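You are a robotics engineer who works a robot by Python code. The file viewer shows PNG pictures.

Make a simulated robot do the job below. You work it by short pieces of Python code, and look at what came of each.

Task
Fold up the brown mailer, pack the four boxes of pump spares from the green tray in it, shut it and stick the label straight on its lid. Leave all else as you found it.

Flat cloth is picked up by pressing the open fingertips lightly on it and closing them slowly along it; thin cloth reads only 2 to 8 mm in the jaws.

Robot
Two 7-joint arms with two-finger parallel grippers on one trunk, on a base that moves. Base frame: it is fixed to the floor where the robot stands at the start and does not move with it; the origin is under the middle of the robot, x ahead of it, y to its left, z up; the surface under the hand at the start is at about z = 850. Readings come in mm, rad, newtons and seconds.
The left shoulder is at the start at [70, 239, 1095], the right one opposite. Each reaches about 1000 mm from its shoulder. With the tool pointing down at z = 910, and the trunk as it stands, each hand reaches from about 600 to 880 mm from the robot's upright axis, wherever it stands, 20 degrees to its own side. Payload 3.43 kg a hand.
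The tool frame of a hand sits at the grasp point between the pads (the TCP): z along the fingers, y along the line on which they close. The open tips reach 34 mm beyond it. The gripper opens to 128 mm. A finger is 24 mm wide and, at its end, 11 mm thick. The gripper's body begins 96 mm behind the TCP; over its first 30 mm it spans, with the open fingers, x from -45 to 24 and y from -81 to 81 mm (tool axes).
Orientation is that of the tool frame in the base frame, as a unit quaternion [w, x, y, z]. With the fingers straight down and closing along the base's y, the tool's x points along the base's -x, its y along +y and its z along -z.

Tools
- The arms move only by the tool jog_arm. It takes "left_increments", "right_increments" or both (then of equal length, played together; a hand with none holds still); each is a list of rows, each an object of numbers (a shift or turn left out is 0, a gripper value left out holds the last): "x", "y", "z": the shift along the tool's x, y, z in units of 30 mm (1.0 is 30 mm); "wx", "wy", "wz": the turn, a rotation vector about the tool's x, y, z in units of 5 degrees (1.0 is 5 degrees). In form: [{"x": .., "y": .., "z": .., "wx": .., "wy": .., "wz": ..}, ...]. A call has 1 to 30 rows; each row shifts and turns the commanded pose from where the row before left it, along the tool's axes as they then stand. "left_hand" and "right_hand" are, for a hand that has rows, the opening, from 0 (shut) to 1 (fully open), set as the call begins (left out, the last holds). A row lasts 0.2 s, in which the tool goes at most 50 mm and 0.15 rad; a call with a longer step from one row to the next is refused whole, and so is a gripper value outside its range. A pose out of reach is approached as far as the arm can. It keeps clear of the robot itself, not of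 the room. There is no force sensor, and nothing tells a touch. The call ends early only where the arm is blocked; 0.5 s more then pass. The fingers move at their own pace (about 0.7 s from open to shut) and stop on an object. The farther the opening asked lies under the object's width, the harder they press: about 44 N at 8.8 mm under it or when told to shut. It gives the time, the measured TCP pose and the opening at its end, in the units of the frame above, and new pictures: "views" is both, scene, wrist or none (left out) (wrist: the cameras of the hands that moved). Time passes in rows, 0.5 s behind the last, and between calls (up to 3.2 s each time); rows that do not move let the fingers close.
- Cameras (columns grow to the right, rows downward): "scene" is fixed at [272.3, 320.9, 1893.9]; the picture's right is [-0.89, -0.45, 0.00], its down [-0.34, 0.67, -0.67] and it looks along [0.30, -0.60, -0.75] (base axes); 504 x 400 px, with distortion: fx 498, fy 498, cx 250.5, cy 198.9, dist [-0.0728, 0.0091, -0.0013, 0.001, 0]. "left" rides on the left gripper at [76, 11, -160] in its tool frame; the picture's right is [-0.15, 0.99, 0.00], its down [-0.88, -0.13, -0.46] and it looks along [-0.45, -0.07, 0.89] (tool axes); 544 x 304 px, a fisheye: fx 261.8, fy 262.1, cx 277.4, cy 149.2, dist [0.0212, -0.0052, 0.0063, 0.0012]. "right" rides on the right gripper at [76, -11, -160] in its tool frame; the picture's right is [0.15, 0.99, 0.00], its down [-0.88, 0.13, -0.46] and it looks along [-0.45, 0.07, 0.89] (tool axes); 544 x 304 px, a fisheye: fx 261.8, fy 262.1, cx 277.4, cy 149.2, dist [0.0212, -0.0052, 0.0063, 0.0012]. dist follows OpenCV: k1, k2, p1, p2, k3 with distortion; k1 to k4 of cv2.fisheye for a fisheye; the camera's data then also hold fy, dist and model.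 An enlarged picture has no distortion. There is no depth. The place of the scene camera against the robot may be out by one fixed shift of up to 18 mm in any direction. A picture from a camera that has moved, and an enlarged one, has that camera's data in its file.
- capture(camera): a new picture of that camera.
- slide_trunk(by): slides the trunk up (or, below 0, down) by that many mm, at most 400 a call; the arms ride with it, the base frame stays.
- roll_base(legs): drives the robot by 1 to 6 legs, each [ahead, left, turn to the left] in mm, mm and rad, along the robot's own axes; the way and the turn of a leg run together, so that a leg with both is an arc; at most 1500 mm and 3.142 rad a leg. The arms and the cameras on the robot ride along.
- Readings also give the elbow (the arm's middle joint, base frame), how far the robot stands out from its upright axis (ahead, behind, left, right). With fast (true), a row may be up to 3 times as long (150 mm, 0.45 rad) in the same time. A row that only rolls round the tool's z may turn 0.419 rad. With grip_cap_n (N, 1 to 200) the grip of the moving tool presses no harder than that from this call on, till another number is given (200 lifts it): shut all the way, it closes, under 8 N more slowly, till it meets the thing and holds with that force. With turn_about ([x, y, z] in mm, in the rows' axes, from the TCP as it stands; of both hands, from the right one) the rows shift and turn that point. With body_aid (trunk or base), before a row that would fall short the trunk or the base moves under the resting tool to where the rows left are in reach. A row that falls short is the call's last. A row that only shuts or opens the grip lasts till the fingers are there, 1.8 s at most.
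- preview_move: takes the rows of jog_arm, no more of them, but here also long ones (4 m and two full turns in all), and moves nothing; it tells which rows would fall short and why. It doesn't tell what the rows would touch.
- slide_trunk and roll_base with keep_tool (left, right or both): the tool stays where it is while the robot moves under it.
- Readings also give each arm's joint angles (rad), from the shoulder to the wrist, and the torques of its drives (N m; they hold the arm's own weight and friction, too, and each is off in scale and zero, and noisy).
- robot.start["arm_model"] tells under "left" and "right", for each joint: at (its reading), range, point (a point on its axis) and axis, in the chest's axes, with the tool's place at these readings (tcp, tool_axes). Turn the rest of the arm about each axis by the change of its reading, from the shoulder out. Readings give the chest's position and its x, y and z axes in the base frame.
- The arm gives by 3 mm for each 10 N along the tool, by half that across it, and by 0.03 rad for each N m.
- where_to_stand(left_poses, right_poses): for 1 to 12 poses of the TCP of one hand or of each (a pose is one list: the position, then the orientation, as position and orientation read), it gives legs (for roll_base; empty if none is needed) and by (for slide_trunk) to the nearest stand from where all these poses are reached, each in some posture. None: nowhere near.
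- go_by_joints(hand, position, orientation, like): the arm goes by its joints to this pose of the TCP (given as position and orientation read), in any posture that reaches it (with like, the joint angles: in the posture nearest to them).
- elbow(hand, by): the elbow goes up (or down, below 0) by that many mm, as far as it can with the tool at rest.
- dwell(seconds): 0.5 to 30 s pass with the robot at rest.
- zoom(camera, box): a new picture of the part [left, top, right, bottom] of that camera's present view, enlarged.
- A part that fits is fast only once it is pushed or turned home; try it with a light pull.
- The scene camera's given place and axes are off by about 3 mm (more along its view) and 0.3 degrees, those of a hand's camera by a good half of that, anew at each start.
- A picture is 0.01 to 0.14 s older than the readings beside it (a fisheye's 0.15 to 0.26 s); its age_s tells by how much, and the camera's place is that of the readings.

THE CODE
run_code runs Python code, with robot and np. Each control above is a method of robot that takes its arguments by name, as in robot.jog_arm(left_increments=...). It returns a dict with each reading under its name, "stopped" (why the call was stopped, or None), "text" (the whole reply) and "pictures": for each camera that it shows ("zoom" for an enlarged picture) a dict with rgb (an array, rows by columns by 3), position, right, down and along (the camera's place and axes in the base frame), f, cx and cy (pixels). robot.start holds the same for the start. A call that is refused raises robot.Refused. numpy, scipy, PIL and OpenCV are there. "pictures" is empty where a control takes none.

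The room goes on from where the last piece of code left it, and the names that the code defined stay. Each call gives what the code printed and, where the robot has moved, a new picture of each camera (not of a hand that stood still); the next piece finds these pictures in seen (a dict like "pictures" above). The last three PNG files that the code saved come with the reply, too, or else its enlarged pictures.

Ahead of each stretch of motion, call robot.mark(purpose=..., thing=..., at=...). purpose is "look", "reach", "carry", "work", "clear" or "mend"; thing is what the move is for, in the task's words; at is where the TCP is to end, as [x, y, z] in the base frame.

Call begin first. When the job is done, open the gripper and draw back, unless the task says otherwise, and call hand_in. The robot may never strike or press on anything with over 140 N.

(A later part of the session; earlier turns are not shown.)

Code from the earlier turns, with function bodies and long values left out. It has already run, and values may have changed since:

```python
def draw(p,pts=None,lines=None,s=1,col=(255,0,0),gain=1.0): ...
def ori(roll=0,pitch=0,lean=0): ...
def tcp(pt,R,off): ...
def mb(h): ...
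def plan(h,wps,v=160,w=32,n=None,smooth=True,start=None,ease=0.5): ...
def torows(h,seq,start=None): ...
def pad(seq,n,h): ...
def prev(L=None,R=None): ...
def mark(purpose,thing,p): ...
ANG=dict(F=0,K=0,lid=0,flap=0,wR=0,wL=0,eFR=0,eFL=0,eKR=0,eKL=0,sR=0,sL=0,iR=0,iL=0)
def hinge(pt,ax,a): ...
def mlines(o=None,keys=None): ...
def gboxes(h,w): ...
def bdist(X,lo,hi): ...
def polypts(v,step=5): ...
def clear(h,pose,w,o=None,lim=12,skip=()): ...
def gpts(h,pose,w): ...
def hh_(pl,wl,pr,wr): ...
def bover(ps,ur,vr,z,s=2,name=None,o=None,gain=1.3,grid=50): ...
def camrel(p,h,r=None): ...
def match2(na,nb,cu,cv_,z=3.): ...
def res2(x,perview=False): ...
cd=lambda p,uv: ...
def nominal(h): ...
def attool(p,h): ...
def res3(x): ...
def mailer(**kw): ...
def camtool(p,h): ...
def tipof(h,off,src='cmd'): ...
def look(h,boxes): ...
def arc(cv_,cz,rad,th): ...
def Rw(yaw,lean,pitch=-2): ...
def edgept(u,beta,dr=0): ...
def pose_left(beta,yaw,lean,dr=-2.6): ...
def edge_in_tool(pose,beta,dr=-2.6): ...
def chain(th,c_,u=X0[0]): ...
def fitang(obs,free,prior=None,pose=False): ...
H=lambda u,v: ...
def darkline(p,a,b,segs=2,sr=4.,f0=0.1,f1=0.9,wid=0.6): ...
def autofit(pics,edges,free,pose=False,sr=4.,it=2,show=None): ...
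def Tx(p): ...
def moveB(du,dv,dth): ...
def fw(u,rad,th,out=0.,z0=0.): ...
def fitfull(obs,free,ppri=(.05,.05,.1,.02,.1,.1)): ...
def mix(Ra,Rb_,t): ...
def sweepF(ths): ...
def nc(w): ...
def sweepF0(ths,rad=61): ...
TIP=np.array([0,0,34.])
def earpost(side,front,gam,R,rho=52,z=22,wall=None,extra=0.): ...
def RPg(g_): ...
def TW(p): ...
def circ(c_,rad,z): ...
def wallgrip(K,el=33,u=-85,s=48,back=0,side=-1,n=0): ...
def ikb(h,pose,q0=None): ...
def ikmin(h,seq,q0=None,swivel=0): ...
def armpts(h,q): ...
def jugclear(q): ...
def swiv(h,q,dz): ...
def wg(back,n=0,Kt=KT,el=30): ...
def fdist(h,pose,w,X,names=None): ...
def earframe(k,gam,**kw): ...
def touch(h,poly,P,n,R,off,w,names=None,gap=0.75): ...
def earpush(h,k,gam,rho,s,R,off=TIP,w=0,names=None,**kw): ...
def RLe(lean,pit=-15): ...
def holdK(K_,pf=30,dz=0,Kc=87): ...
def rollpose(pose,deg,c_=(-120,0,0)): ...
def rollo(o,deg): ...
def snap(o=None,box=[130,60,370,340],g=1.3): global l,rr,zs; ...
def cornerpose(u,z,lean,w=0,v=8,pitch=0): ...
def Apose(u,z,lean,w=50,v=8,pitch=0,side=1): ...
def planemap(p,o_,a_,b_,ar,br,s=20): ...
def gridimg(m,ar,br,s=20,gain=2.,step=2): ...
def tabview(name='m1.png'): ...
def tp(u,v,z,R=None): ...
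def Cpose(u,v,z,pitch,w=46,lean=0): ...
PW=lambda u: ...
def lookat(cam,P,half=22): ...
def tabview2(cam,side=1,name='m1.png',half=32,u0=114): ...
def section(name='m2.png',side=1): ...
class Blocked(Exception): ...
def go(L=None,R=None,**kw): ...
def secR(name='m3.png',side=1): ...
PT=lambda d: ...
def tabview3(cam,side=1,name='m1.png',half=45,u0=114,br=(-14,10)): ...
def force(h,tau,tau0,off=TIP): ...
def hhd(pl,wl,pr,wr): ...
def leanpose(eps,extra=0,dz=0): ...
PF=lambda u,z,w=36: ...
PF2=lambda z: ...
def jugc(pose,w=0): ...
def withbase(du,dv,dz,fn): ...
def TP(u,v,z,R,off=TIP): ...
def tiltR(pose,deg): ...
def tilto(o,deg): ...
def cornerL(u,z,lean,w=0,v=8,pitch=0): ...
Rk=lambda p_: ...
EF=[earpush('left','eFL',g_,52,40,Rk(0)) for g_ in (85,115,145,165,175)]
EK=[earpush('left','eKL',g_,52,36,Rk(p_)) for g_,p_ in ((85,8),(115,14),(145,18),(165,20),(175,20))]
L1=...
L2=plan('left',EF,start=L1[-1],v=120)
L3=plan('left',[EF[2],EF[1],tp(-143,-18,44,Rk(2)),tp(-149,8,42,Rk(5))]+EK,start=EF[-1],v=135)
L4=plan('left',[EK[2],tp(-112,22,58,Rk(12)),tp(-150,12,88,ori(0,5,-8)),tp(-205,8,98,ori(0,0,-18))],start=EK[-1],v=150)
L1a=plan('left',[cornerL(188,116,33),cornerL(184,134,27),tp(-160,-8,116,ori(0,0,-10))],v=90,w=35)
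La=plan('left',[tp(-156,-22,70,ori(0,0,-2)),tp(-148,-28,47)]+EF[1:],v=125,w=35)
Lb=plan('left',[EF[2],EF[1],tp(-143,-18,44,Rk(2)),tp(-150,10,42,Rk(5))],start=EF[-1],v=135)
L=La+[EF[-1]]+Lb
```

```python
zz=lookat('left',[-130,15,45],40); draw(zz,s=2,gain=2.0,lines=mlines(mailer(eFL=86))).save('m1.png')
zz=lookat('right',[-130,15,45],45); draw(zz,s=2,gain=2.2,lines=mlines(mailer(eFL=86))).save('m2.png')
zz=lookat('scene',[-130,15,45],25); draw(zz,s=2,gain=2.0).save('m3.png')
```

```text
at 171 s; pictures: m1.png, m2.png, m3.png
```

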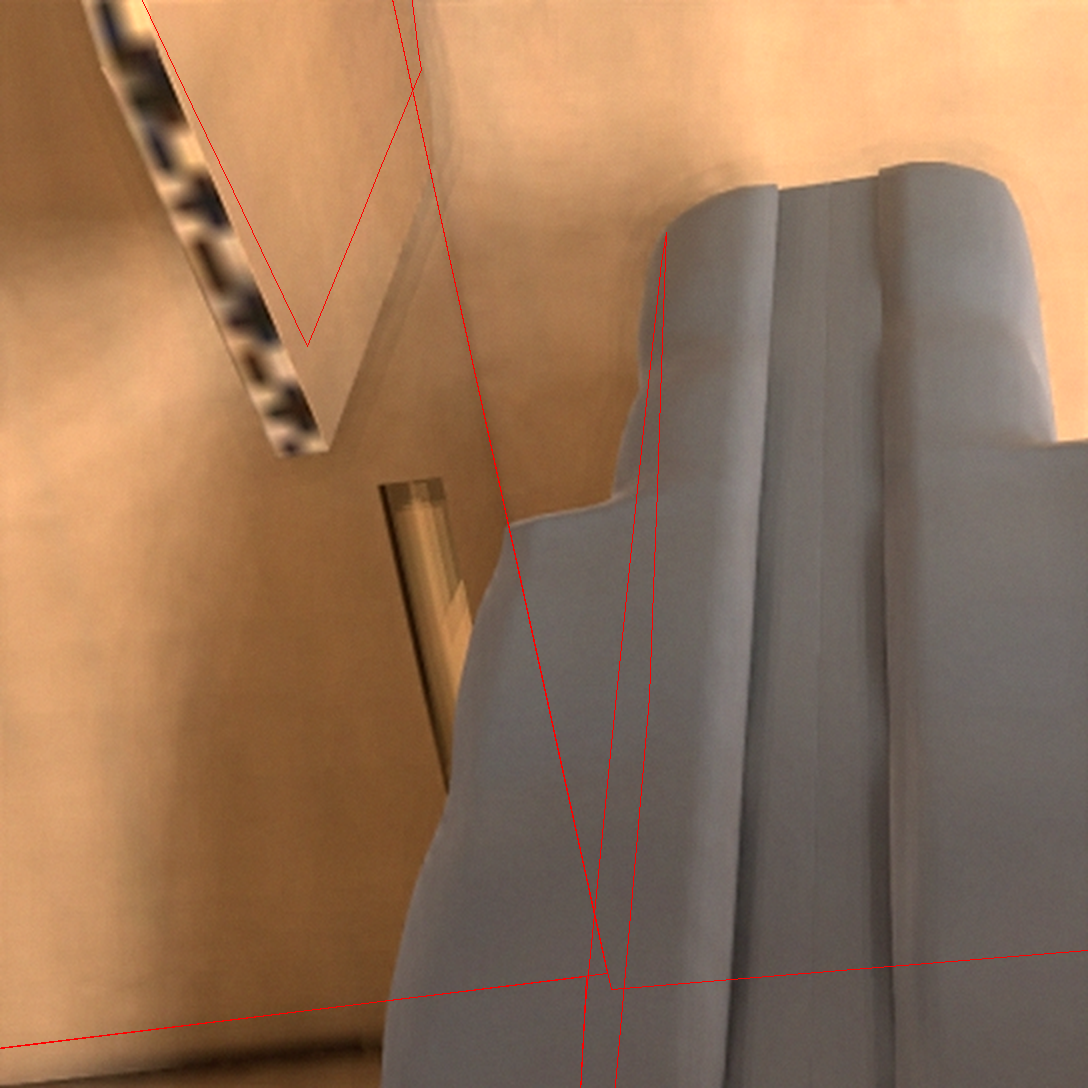

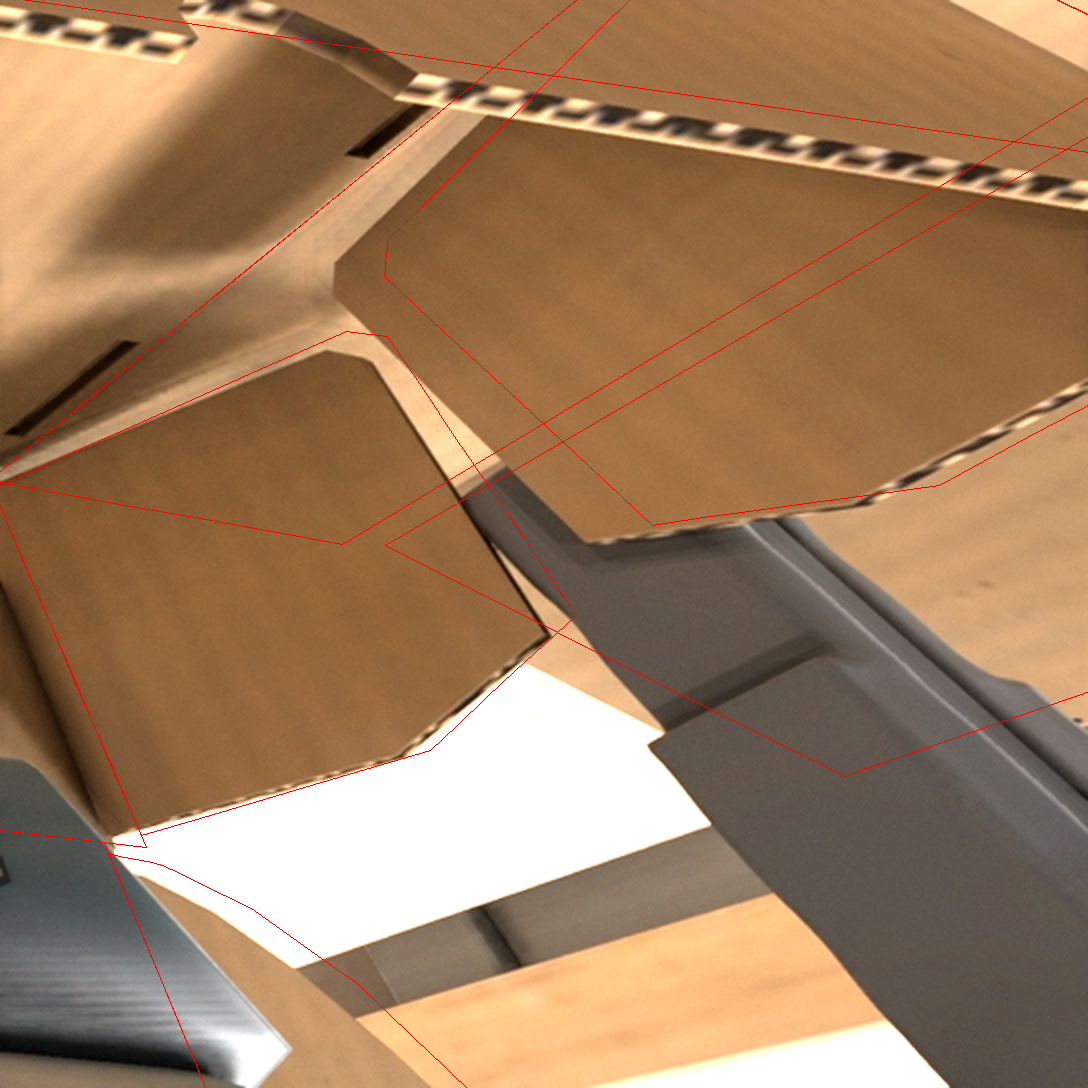

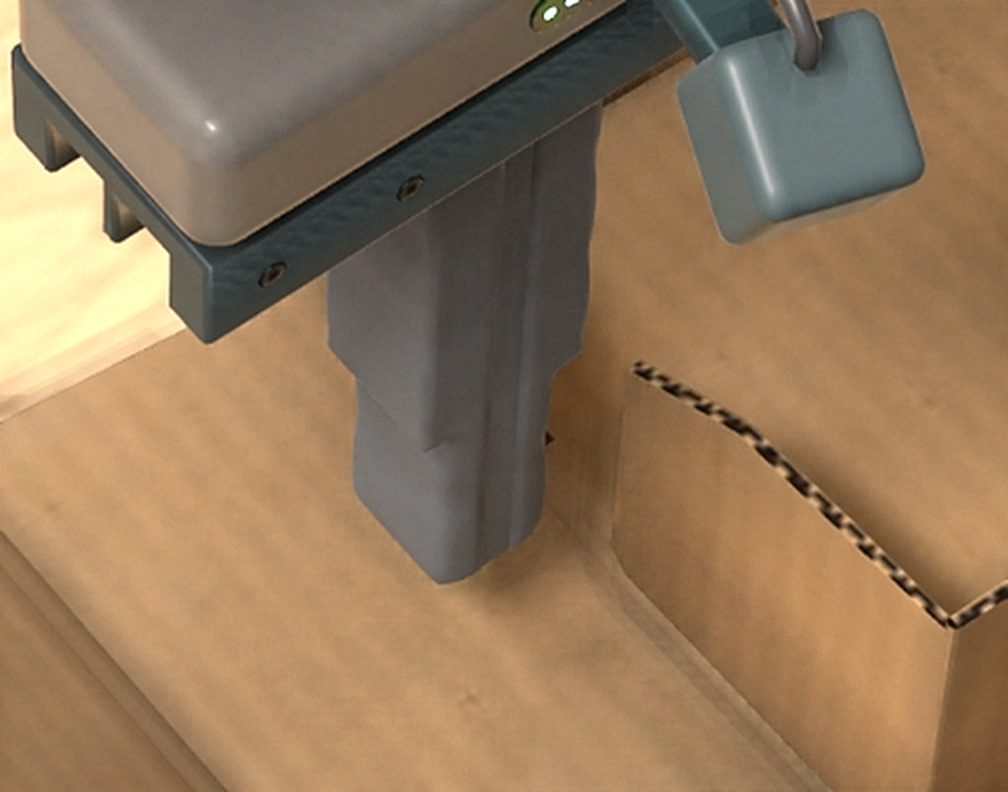

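```python
ANG['eFL']=86
EK=[earpush('left','eKL',g_,52,36,Rk(p_)) for g_,p_ in ((85,8),(115,14),(145,18),(165,20),(177,20))]
La=plan('left',[tp(-160,2,42,Rk(5)),tp(-164,18,42,Rk(6)),tp(-155,33,41,Rk(7))]+EK[1:],v=115)
Lb=plan('left',[EK[2],tp(-112,22,58,Rk(12)),tp(-150,12,86,ori(0,5,-8)),tp(-215,8,92,ori(0,0,-18))],start=EK[-1],v=150)
L=La+[EK[-1]]+Lb
for p in L: print((p[0]+p[1]@TIP).round(),clear('left',p,0,mailer(),lim=6))
if prev(L):
    mark('mend','back left ear of the brown mailer',EK[-1][0]); r=go(L); ANG['eKL']=86; snap(None,[160,130,360,340])
```

```text
[-158.    3.   42.] []
[-163.   22.   42.] []
[-147.   33.   41.] [('eKL', 'f-1', -1.0)]
[-126.   28.   41.] [('eKL', 'f+0', -5.4)]
[-105.   27.   42.] []
[-84.  37.  41.] []
[-70.  55.  39.] []
[-67.  65.  38.] [('K', 'f+0', 4.0)]
[-67.  65.  38.] [('K', 'f+0', 4.0)]
[-73.  52.  38.] []
[-91.  32.  44.] []
[-112.   22.   58.] []
[-131.   16.   75.] [('eKL', 'f+0', 4.3)]
[-152.   12.   86.] []
[-177.   10.   90.] []
[-202.    9.   92.] []
[-215.    8.   92.] []
preview: every row is in reach
L tcp [-225.3    7.2  125.3] meas-cmd [ 0.2 -0.8  1. ] [ 0.  -0.   0.1] w 0.0 elb [-600. -128.  425.] q [ 1.8  0.6 -1.9  1.9 -1.3  1.  -1.9]
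R tcp [116.9 -17.6  62.6] meas-cmd [-1.1 -1.9  3.7] [ 0.6 -0.4 -0.2] w 8.6 elb [ 417. -219.  377.] q [ 1.8  0.9 -2.   2.3 -2.   1.2 -1.7]
t 174.5 chest [-150.6 -557.3  334.7]
at 174 s; pictures: scene, left, m1.png, m2.png, m3.png
```

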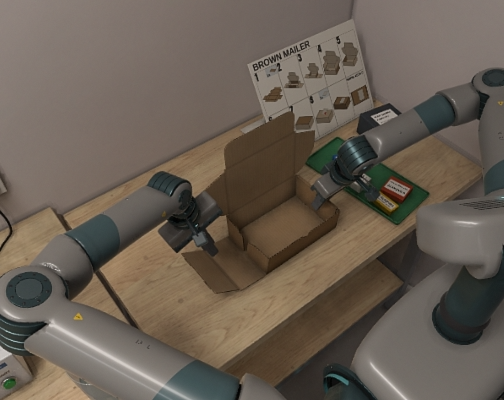

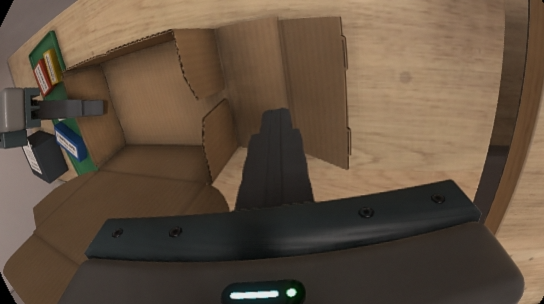

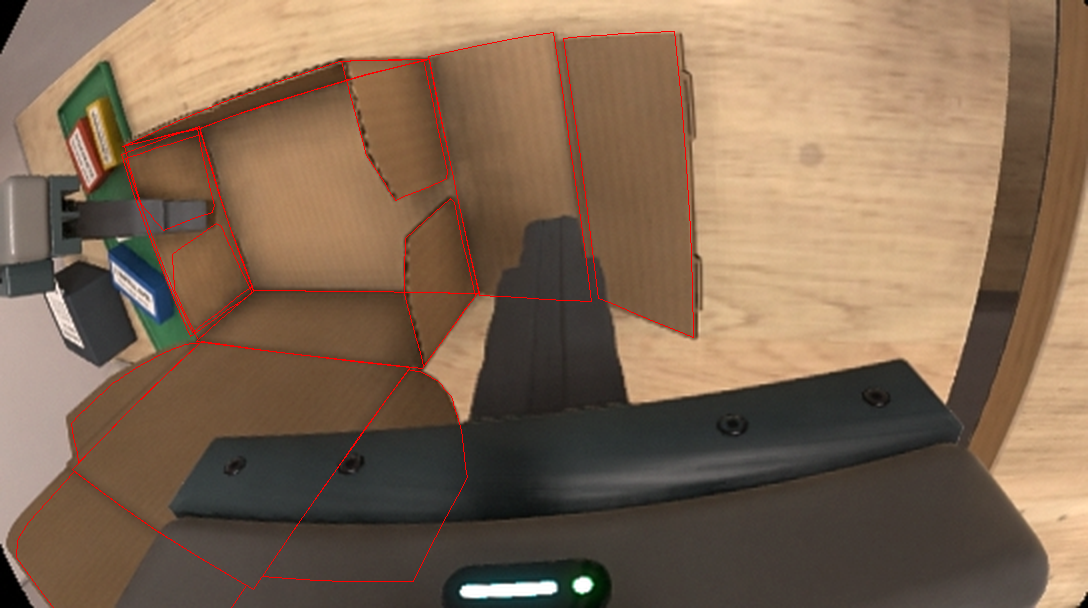

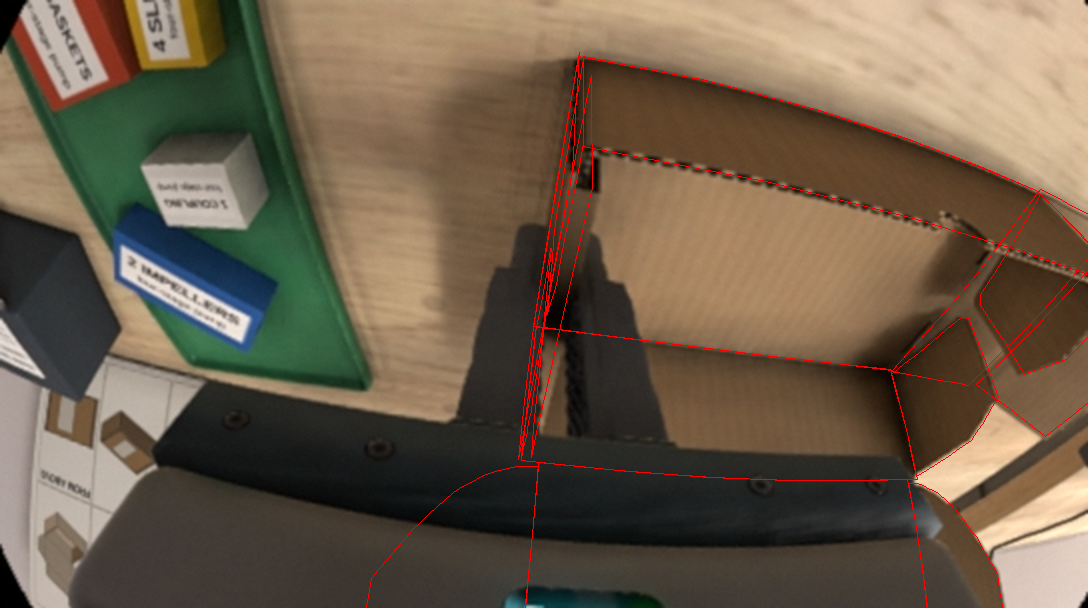

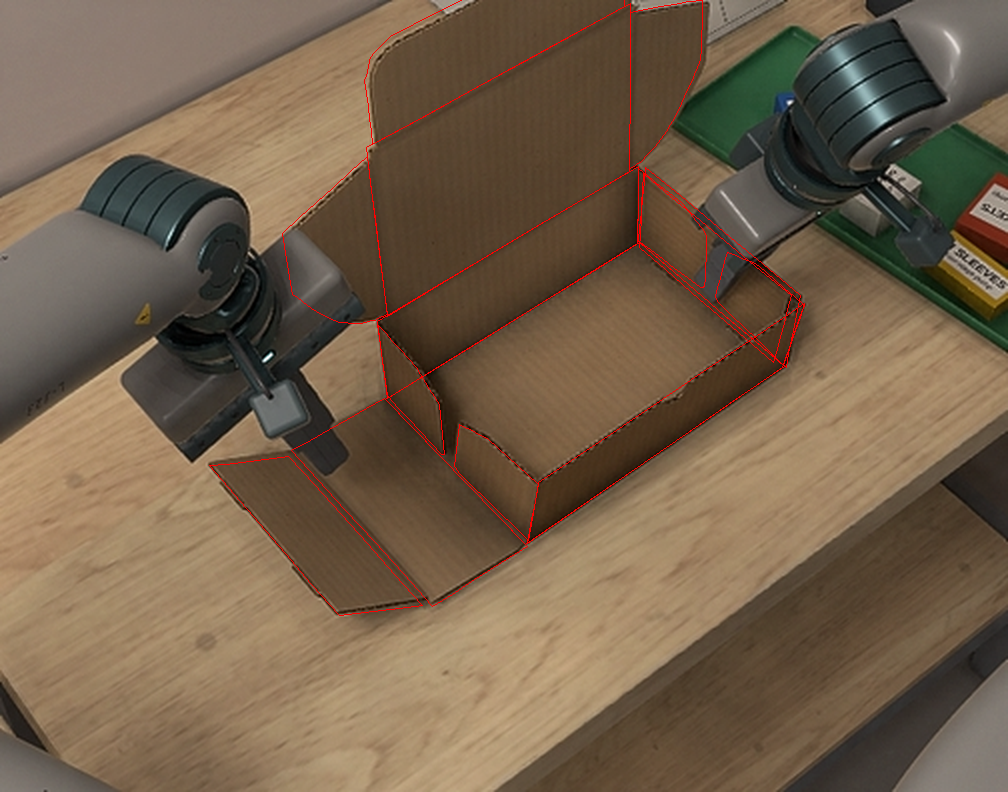

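```python
ANG.update(sL=4,iL=34)
wp=[cornerL(262,88,23),cornerL(277,66,25),cornerL(266,38,26),cornerL(236,30,28),cornerL(209,38,31),cornerL(195,53,33),cornerL(176,74,35),cornerL(156,86,35),cornerL(140,91,35)]
L=plan('left',wp,v=105)
for p in L: print((p[0]+p[1]@[0,-11,34]).round(),clear('left',p,0,mailer(),lim=8),jugc(p))
jc=[jugclear(q) for q,e in ikmin('left',L)]; print(jc)
if min(jc)>28 and prev(L):
    mark('work','left side wall of the brown mailer',L[-1][0]); r=go(L); ANG.update(sL=69,iL=51,eFL=88,eKL=88); snap(None,[160,130,360,340])
```

```text
[-214.    8.   95.] [] 172
[-234.    8.   94.] [] 149
[-253.    8.   91.] [] 127
[-270.    8.   82.] [] 104
[-277.    8.   64.] [] 90
[-271.    8.   45.] [] 88
[-255.    8.   33.] [('iL', 'f-0', 3.2)] 91
[-235.    8.   30.] [('iL', 'f-0', -4.9)] 102
[-214.    8.   36.] [('iL', 'f+0', -4.1)] 110
[-198.    8.   50.] [] 119
[-184.    8.   66.] [] 131
[-168.    8.   80.] [] 147
[-150.    8.   88.] [] 166
[-140.    8.   91.] [] 175
[128, 119, 108, 93, 74, 58, 47, 45, 46, 52, 61, 71, 81, 85]
preview: every row is in reach
L tcp [-166.8    6.2  112.8] meas-cmd [ 1.7 -1.8  0.3] [-0.5  0.1  0.3] w 0.0 elb [-609. -124.  374.] q [ 1.7  0.6 -1.8  1.9 -1.3  0.8 -2. ]
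R tcp [117.8 -18.   64.7] meas-cmd [-0.2 -2.4  5.8] [ 0.8 -0.5 -0.2] w 8.6 elb [ 417. -219.  377.] q [ 1.8  0.9 -2.   2.3 -2.   1.2 -1.7]
t 177.7 chest [-150.7 -557.9  336.6]
at 178 s; pictures: scene, left, m1.png, m2.png, m3.png
```

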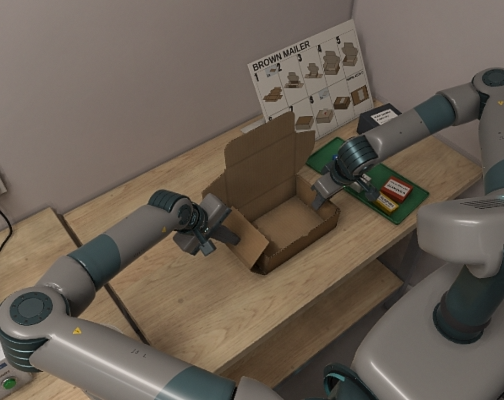

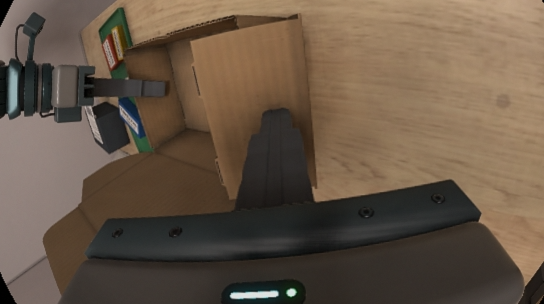

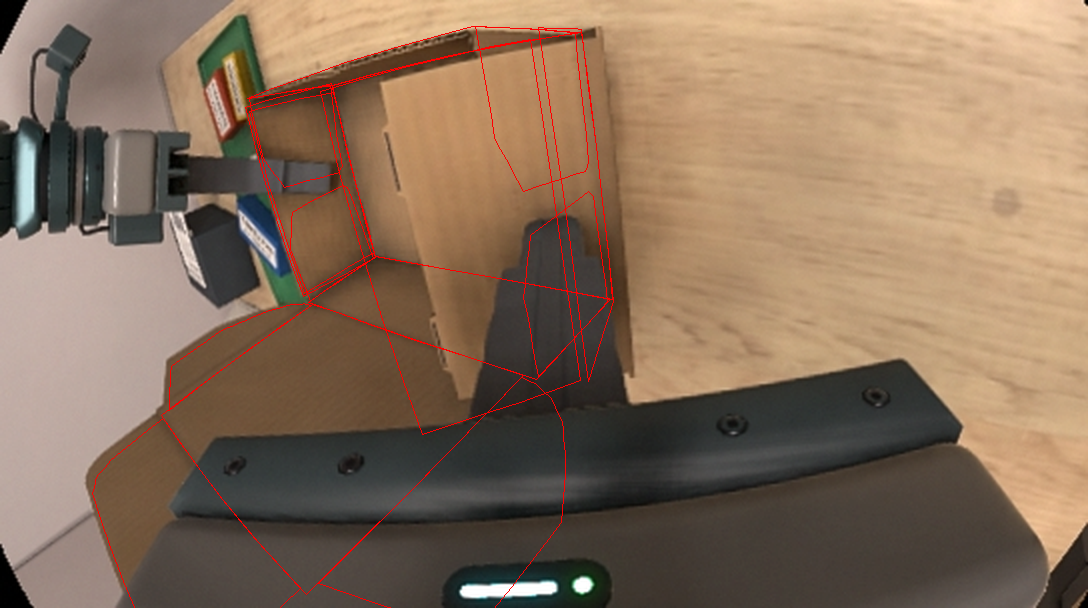

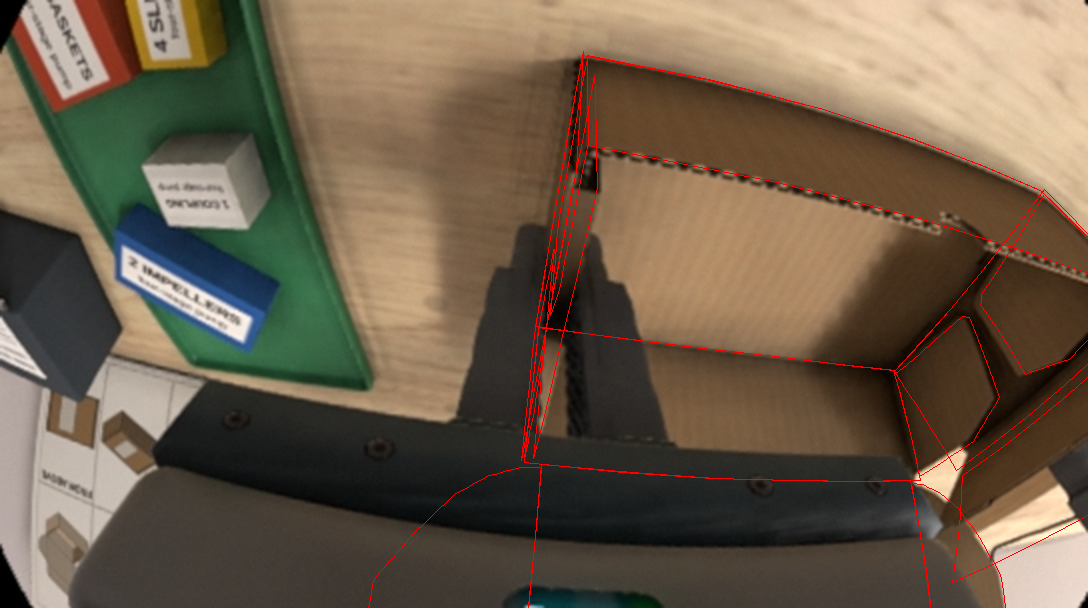

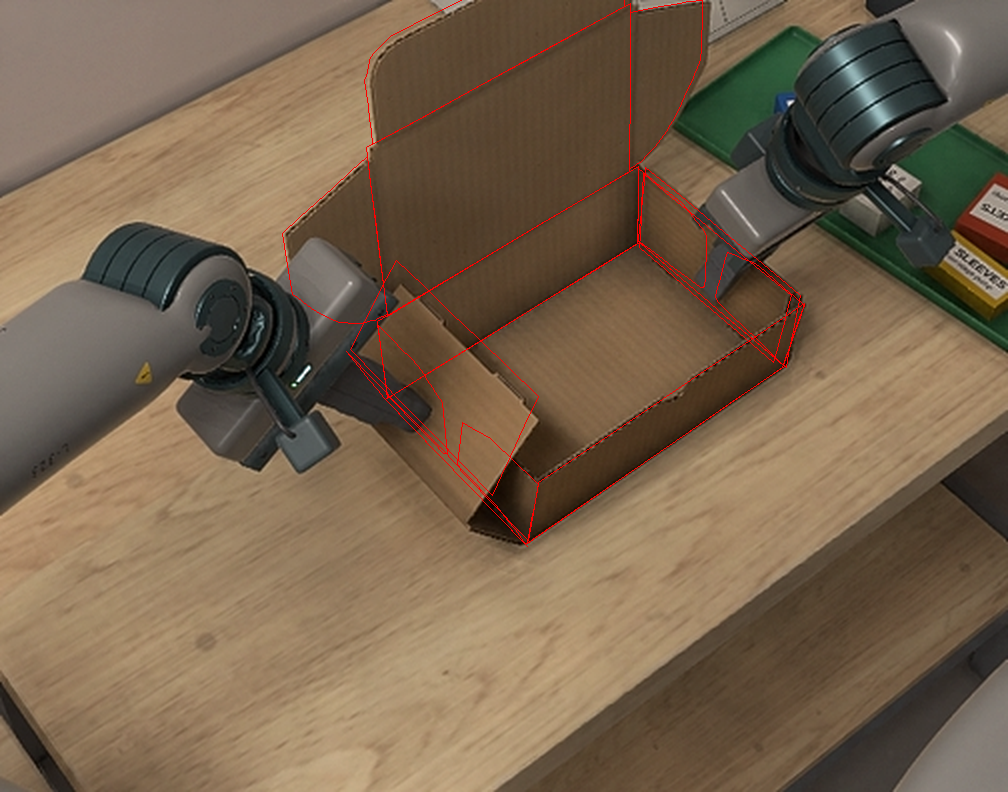

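```python
def AL(u,z,lean,w=56,v=8,pitch=0):
    R=ori(0,pitch,-lean); return tcp([-u,v,z],R,[0,w/2,34]),R
wp=[AL(181,63,40),AL(179,53,44),AL(160,54,43),AL(141,58,38),AL(128,59,32),AL(122.5,54,24)]
L=plan('left',wp,v=70,w=25)
for p in L: print('A',(p[0]+p[1]@[0,28,34]).round(),'B',(p[0]+p[1]@[0,-28,34]).round(),clear('left',p,56,mailer(sL=90,iL=90),skip=('iL','sL','eFL','eKL'),lim=12))
jc=[jugclear(q) for q,e in ikmin('left',L)]; print(jc)
if min(jc)>28 and prev(L):
    mark('work','left inner wall of the brown mailer',L[-1][0]); r=go(L,lw=56,grip_cap_n=200); ANG.update(sL=88,iL=99,eFL=90,eKL=90); snap(None,[160,130,360,340])
```

```text
A [-177.    8.   67.] B [-133.    8.  101.] []
A [-180.    8.   58.] B [-139.    8.   96.] []
A [-173.    8.   53.] B [-132.    8.   92.] []
A [-159.    8.   54.] B [-118.    8.   92.] []
A [-148.    8.   57.] B [-105.    8.   93.] []
A [-137.    8.   58.] B [-92.   8.  91.] []
A [-127.    8.   59.] B [-80.   8.  88.] []
A [-123.    8.   56.] B [-73.   8.  81.] []
A [-122.    8.   54.] B [-71.   8.  77.] []
[76, 52, 42, 48, 64, 81, 100, 117, 122]
preview: every row is in reach
L tcp [-109.6    5.3   97.1] meas-cmd [ 1.2 -2.7  0.7] [-0.3 -0.1  0.5] w 55.6 elb [-522.  -87.  404.] q [ 1.8  0.4 -1.9  1.8 -1.4  0.9 -1.8]
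R tcp [117.5 -18.1  64.6] meas-cmd [-0.5 -2.4  5.7] [ 0.6 -0.5 -0.2] w 8.6 elb [ 417. -220.  380.] q [ 1.8  0.9 -2.   2.3 -2.   1.2 -1.7]
t 179.8 chest [-149.6 -557.5  337.3]
at 180 s; pictures: scene, left, m1.png, m2.png, m3.png
```

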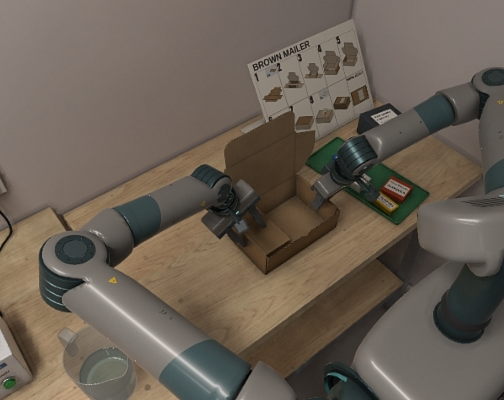

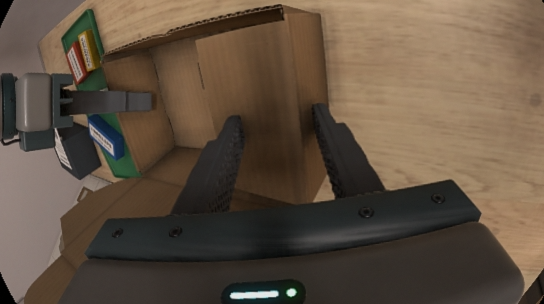

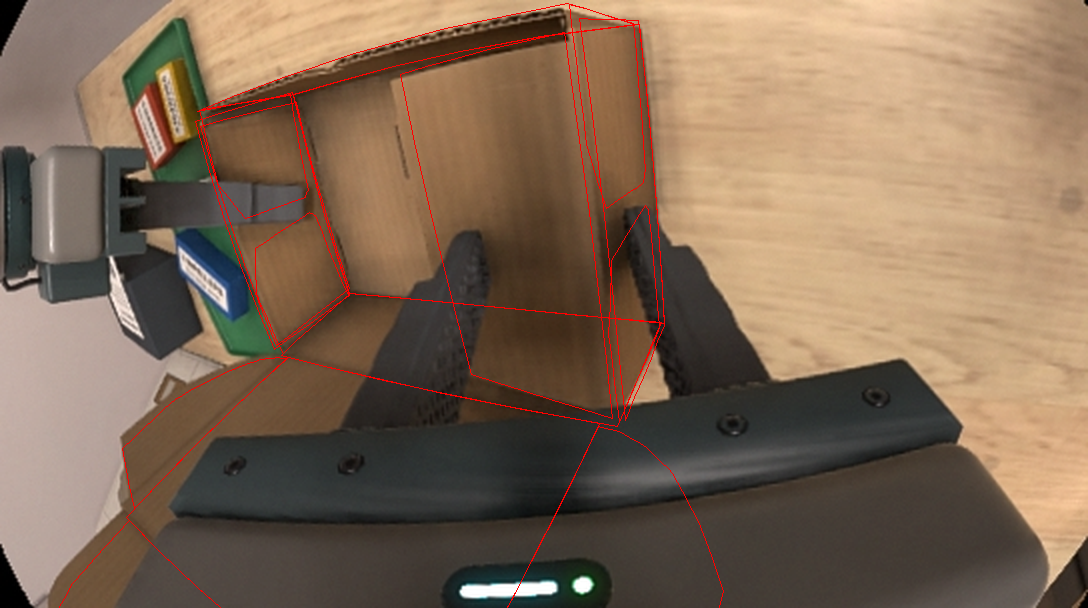

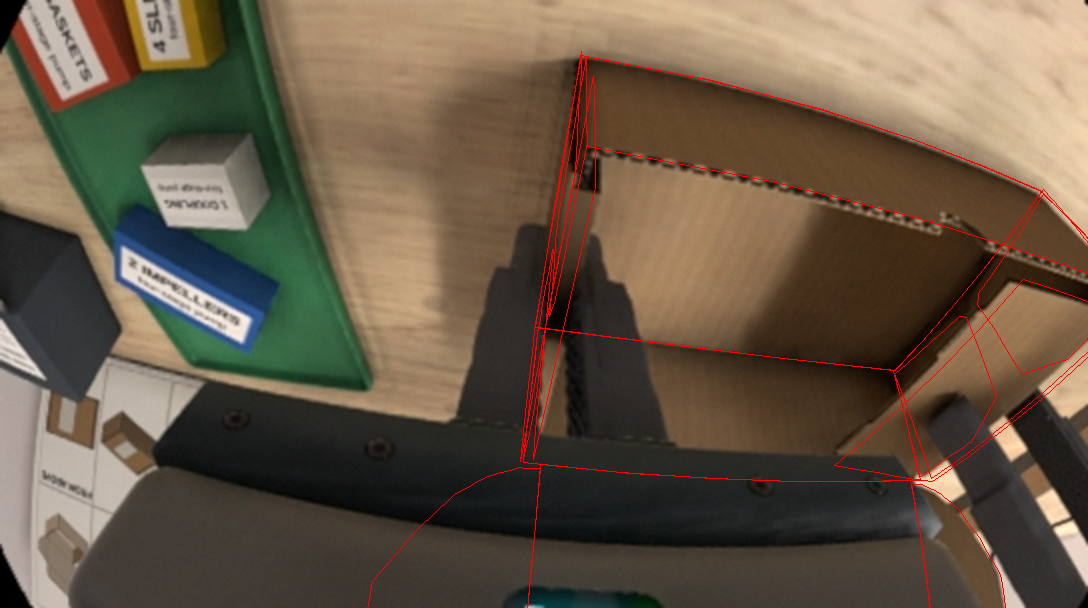

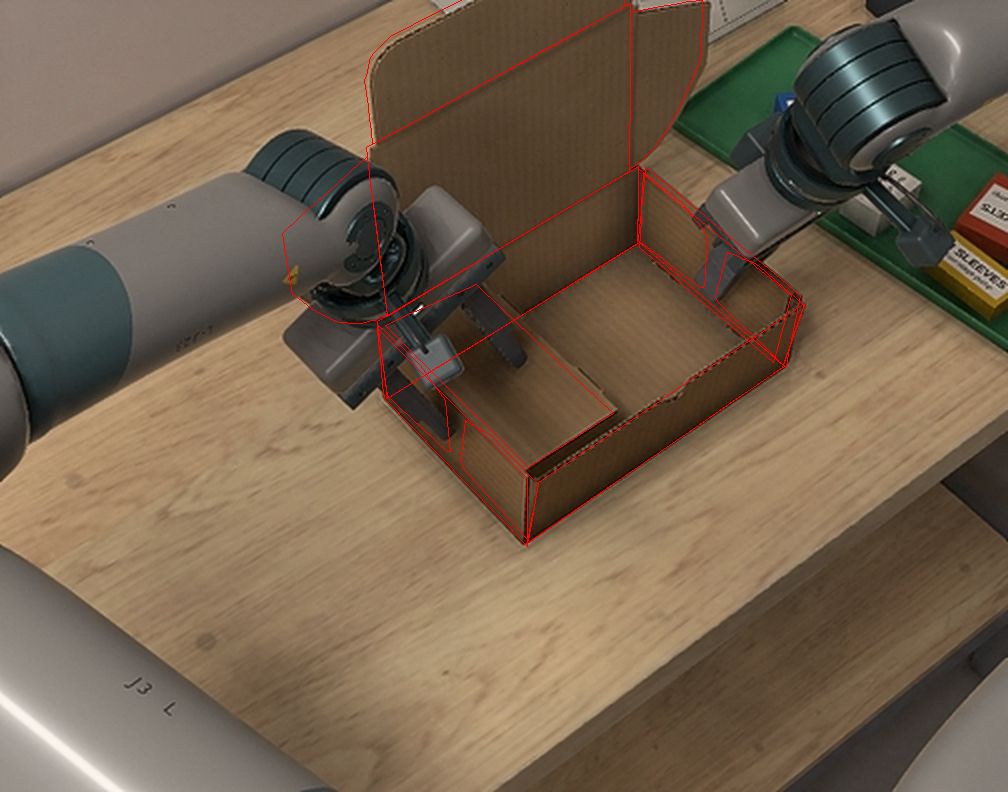

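```python
wp=[AL(123,41,12),AL(131,30,0)]
L=plan('left',wp,v=60,w=25); Q2=tp(-118.5,8,26); La=plan('left',[Q2],v=35,start=wp[-1],n=3)
for p in L: print('A',(p[0]+p[1]@[0,28,34]).round(),'B',(p[0]+p[1]@[0,-28,34]).round())
if prev(L+La):
    mark('work','left inner wall of the brown mailer',Q2[0]); r=go(L); r=go(La,lw=35); r=go([Q2]*2,lw=0); ANG.update(sL=90,iL=180)
    snap(None,[160,130,360,340]); tabview3('right',side=-1,name='m2.png')
```

```text
A [-122.    8.   51.] B [-70.   8.  72.]
A [-121.    8.   46.] B [-68.   8.  62.]
A [-123.    8.   41.] B [-68.   8.  53.]
A [-126.    8.   36.] B [-71.   8.  43.]
A [-129.    8.   32.] B [-73.   8.  34.]
A [-131.    8.   30.] B [-75.   8.  30.]
preview: every row is in reach
L tcp [-101.4    7.7   63.1] meas-cmd [ 1.6 -0.3 -0.9] [-0.3 -0.1  0.4] w 55.7 elb [-406.  -73.  431.] q [ 1.8  0.1 -2.   1.6 -1.3  1.2 -1.7]
R tcp [117.4 -18.2  64.5] meas-cmd [-0.6 -2.6  5.6] [ 0.5 -0.5 -0.2] w 8.6 elb [ 416. -220.  377.] q [ 1.8  0.9 -2.   2.3 -2.   1.2 -1.7]
t 181.6 chest [-149.6 -556.6  334.6]
L tcp [-114.3    5.8   60.2] meas-cmd [ 4.2 -2.2  0.2] [-0.3 -0.2  0.2] w 34.9 elb [-419.  -72.  428.] q [ 1.8  0.1 -2.   1.7 -1.3  1.1 -1.7]
R tcp [116.8 -17.6  62.1] meas-cmd [-1.2 -2.   3.2] [ 0.5 -0.2 -0.2] w 8.6 elb [ 417. -219.  378.] q [ 1.8  0.9 -2.   2.3 -2.   1.2 -1.7]
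t 182.7 chest [-149.3 -556.5  334.6]
L tcp [-117.4    5.5   60.8] meas-cmd [ 1.1 -2.5  0.8] [-0.1 -0.   0.1] w 8.3 elb [-421.  -72.  433.] q [ 1.8  0.1 -2.   1.7 -1.3  1.1 -1.7]
R tcp [116.1 -18.6  62.9] meas-cmd [-1.9 -2.9  4. ] [ 0.7 -0.3 -0.1] w 8.6 elb [ 417. -219.  378.] q [ 1.8  0.9 -2.   2.3 -2.   1.2 -1.7]
t 183.5 chest [-150.9 -557.4  334.7]
cam [ 127.2 -146.4  182.2]
at 184 s; pictures: scene, left, m1.png, m3.png, m2.png
```

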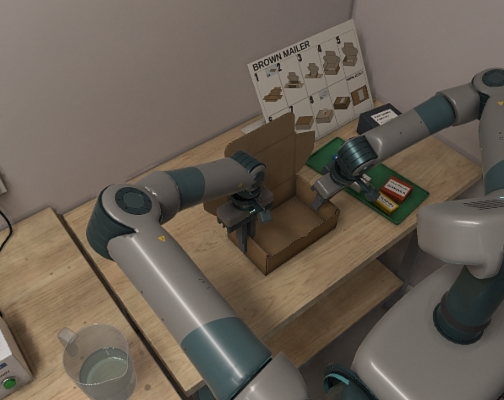

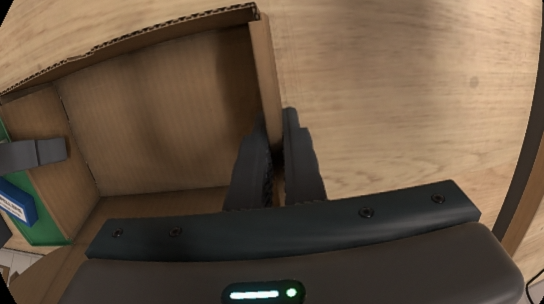

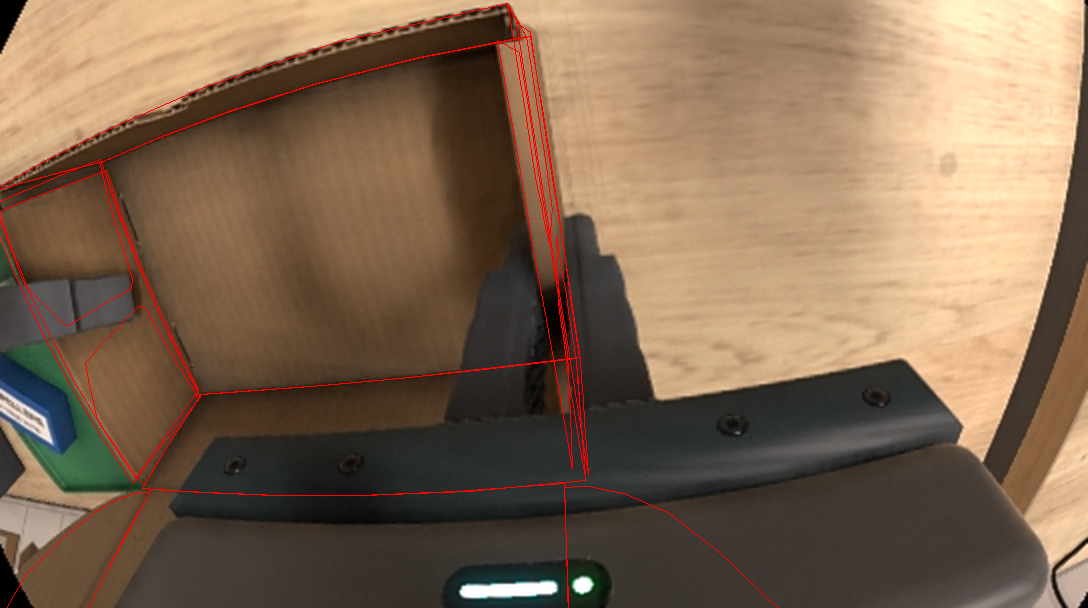

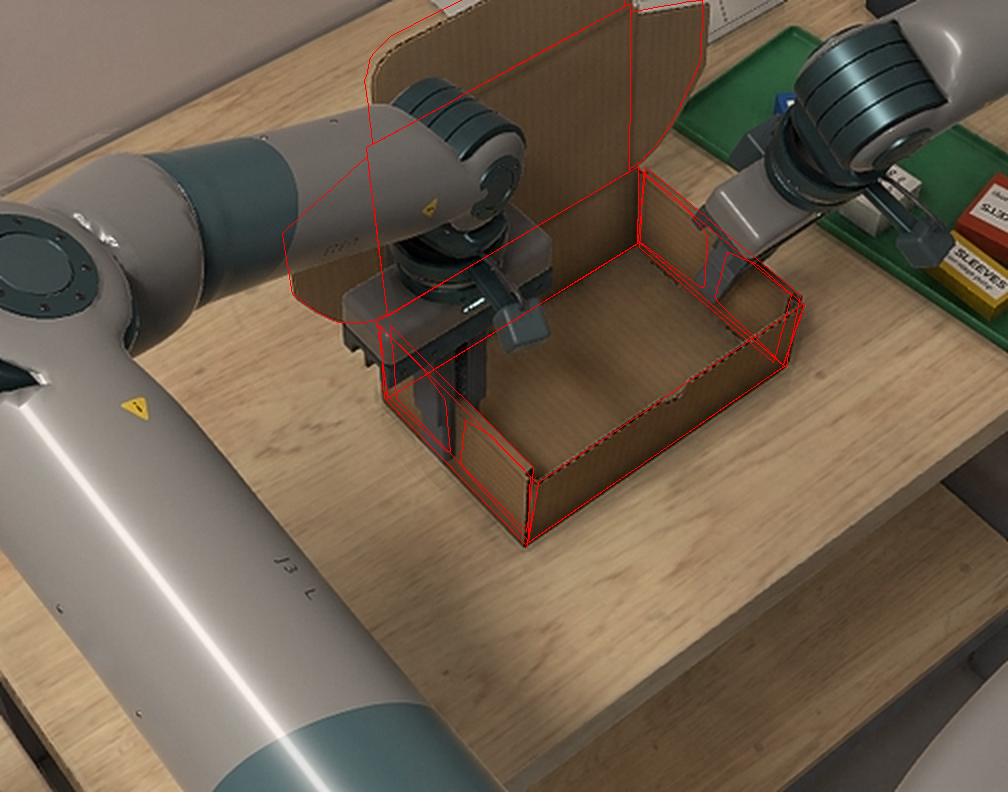

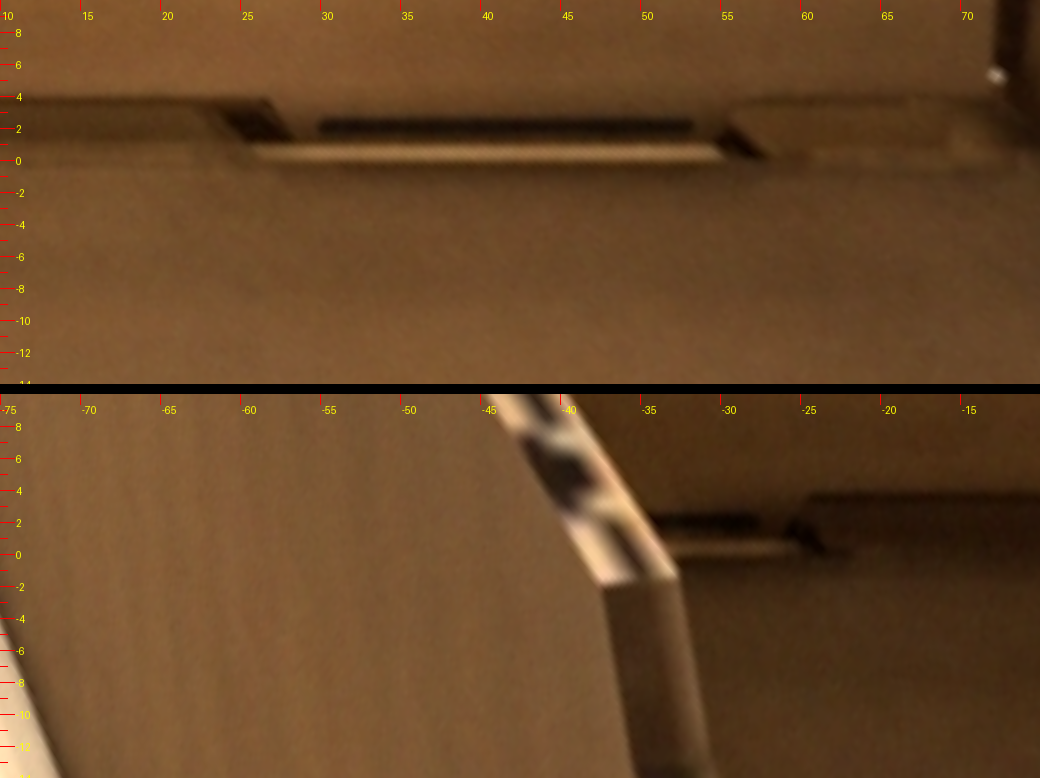

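```python
pm,Rm=mb('left'); TcL=np.array([pm[0]-4.2,7,79.]); offTL=Rm.T@(TcL-pm); print(offTL)
def leanL(eps,extra=0,dz=0):
    e=np.radians(eps); w_=(53*np.sin(e)+8.4)/np.cos(e); R_=ori(0,0,eps+extra)
    return (tcp(TcL+[0,0,dz],R_,[0,w_/2,offTL[2]]),R_),w_
L=[leanL(15*f,5*min(1,2*f),-12*min(1,1.6*f))[0] for f in (.08,.22,.4,.58,.76,.92,1)]
print([hhd(p,22,mb('right'),9)[0] for p in L],clear('left',L[-1],22,lim=15,skip=('iL','sL','eFL','eKL')))
if prev(L):
    mark('work','tabs of the left inner wall',L[-1][0]); r=go(L)
    tabview3('right',side=-1,name='m1.png',half=30)
    z1=lookat('scene',[-118,-74,76],12); gridimg(planemap(z1,[0,-74,0],[1,0,0],[0,0,1],(-135,-100),(60,95),s=20),(-135,-100),(60,95),s=20,gain=2.4).save('m2.png')
    tabview3('left',side=1,name='m3.png',half=30)
```

```text
[ -1.4   4.2 -18.2]
[96.5, 89.3, 80.0, 69.8, 62.7, 56.6, 53.7] [('base', 'f-0', 5.7)]
preview: every row is in reach
L tcp [-114.6    6.7   59. ] meas-cmd [ 2.4 -0.3 13. ] [-0.1 -4.4  0.1] w 22.3 elb [-343.  -75.  436.] q [ 1.9 -0.  -2.1  1.5 -1.3  1.3 -1.7]
R tcp [116.5 -18.4  62.9] meas-cmd [-1.5 -2.8  4. ] [ 0.9 -0.5 -0.2] w 8.6 elb [ 419. -222.  380.] q [ 1.8  0.9 -2.   2.3 -2.   1.2 -1.7]
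t 185.5 chest [-151.6 -559.9  332.7]
cam [ 126.3 -146.8  181.4]
cam [-83.1 -67.9 214.7]
at 186 s; pictures: scene, left, m1.png, m2.png, m3.png
```

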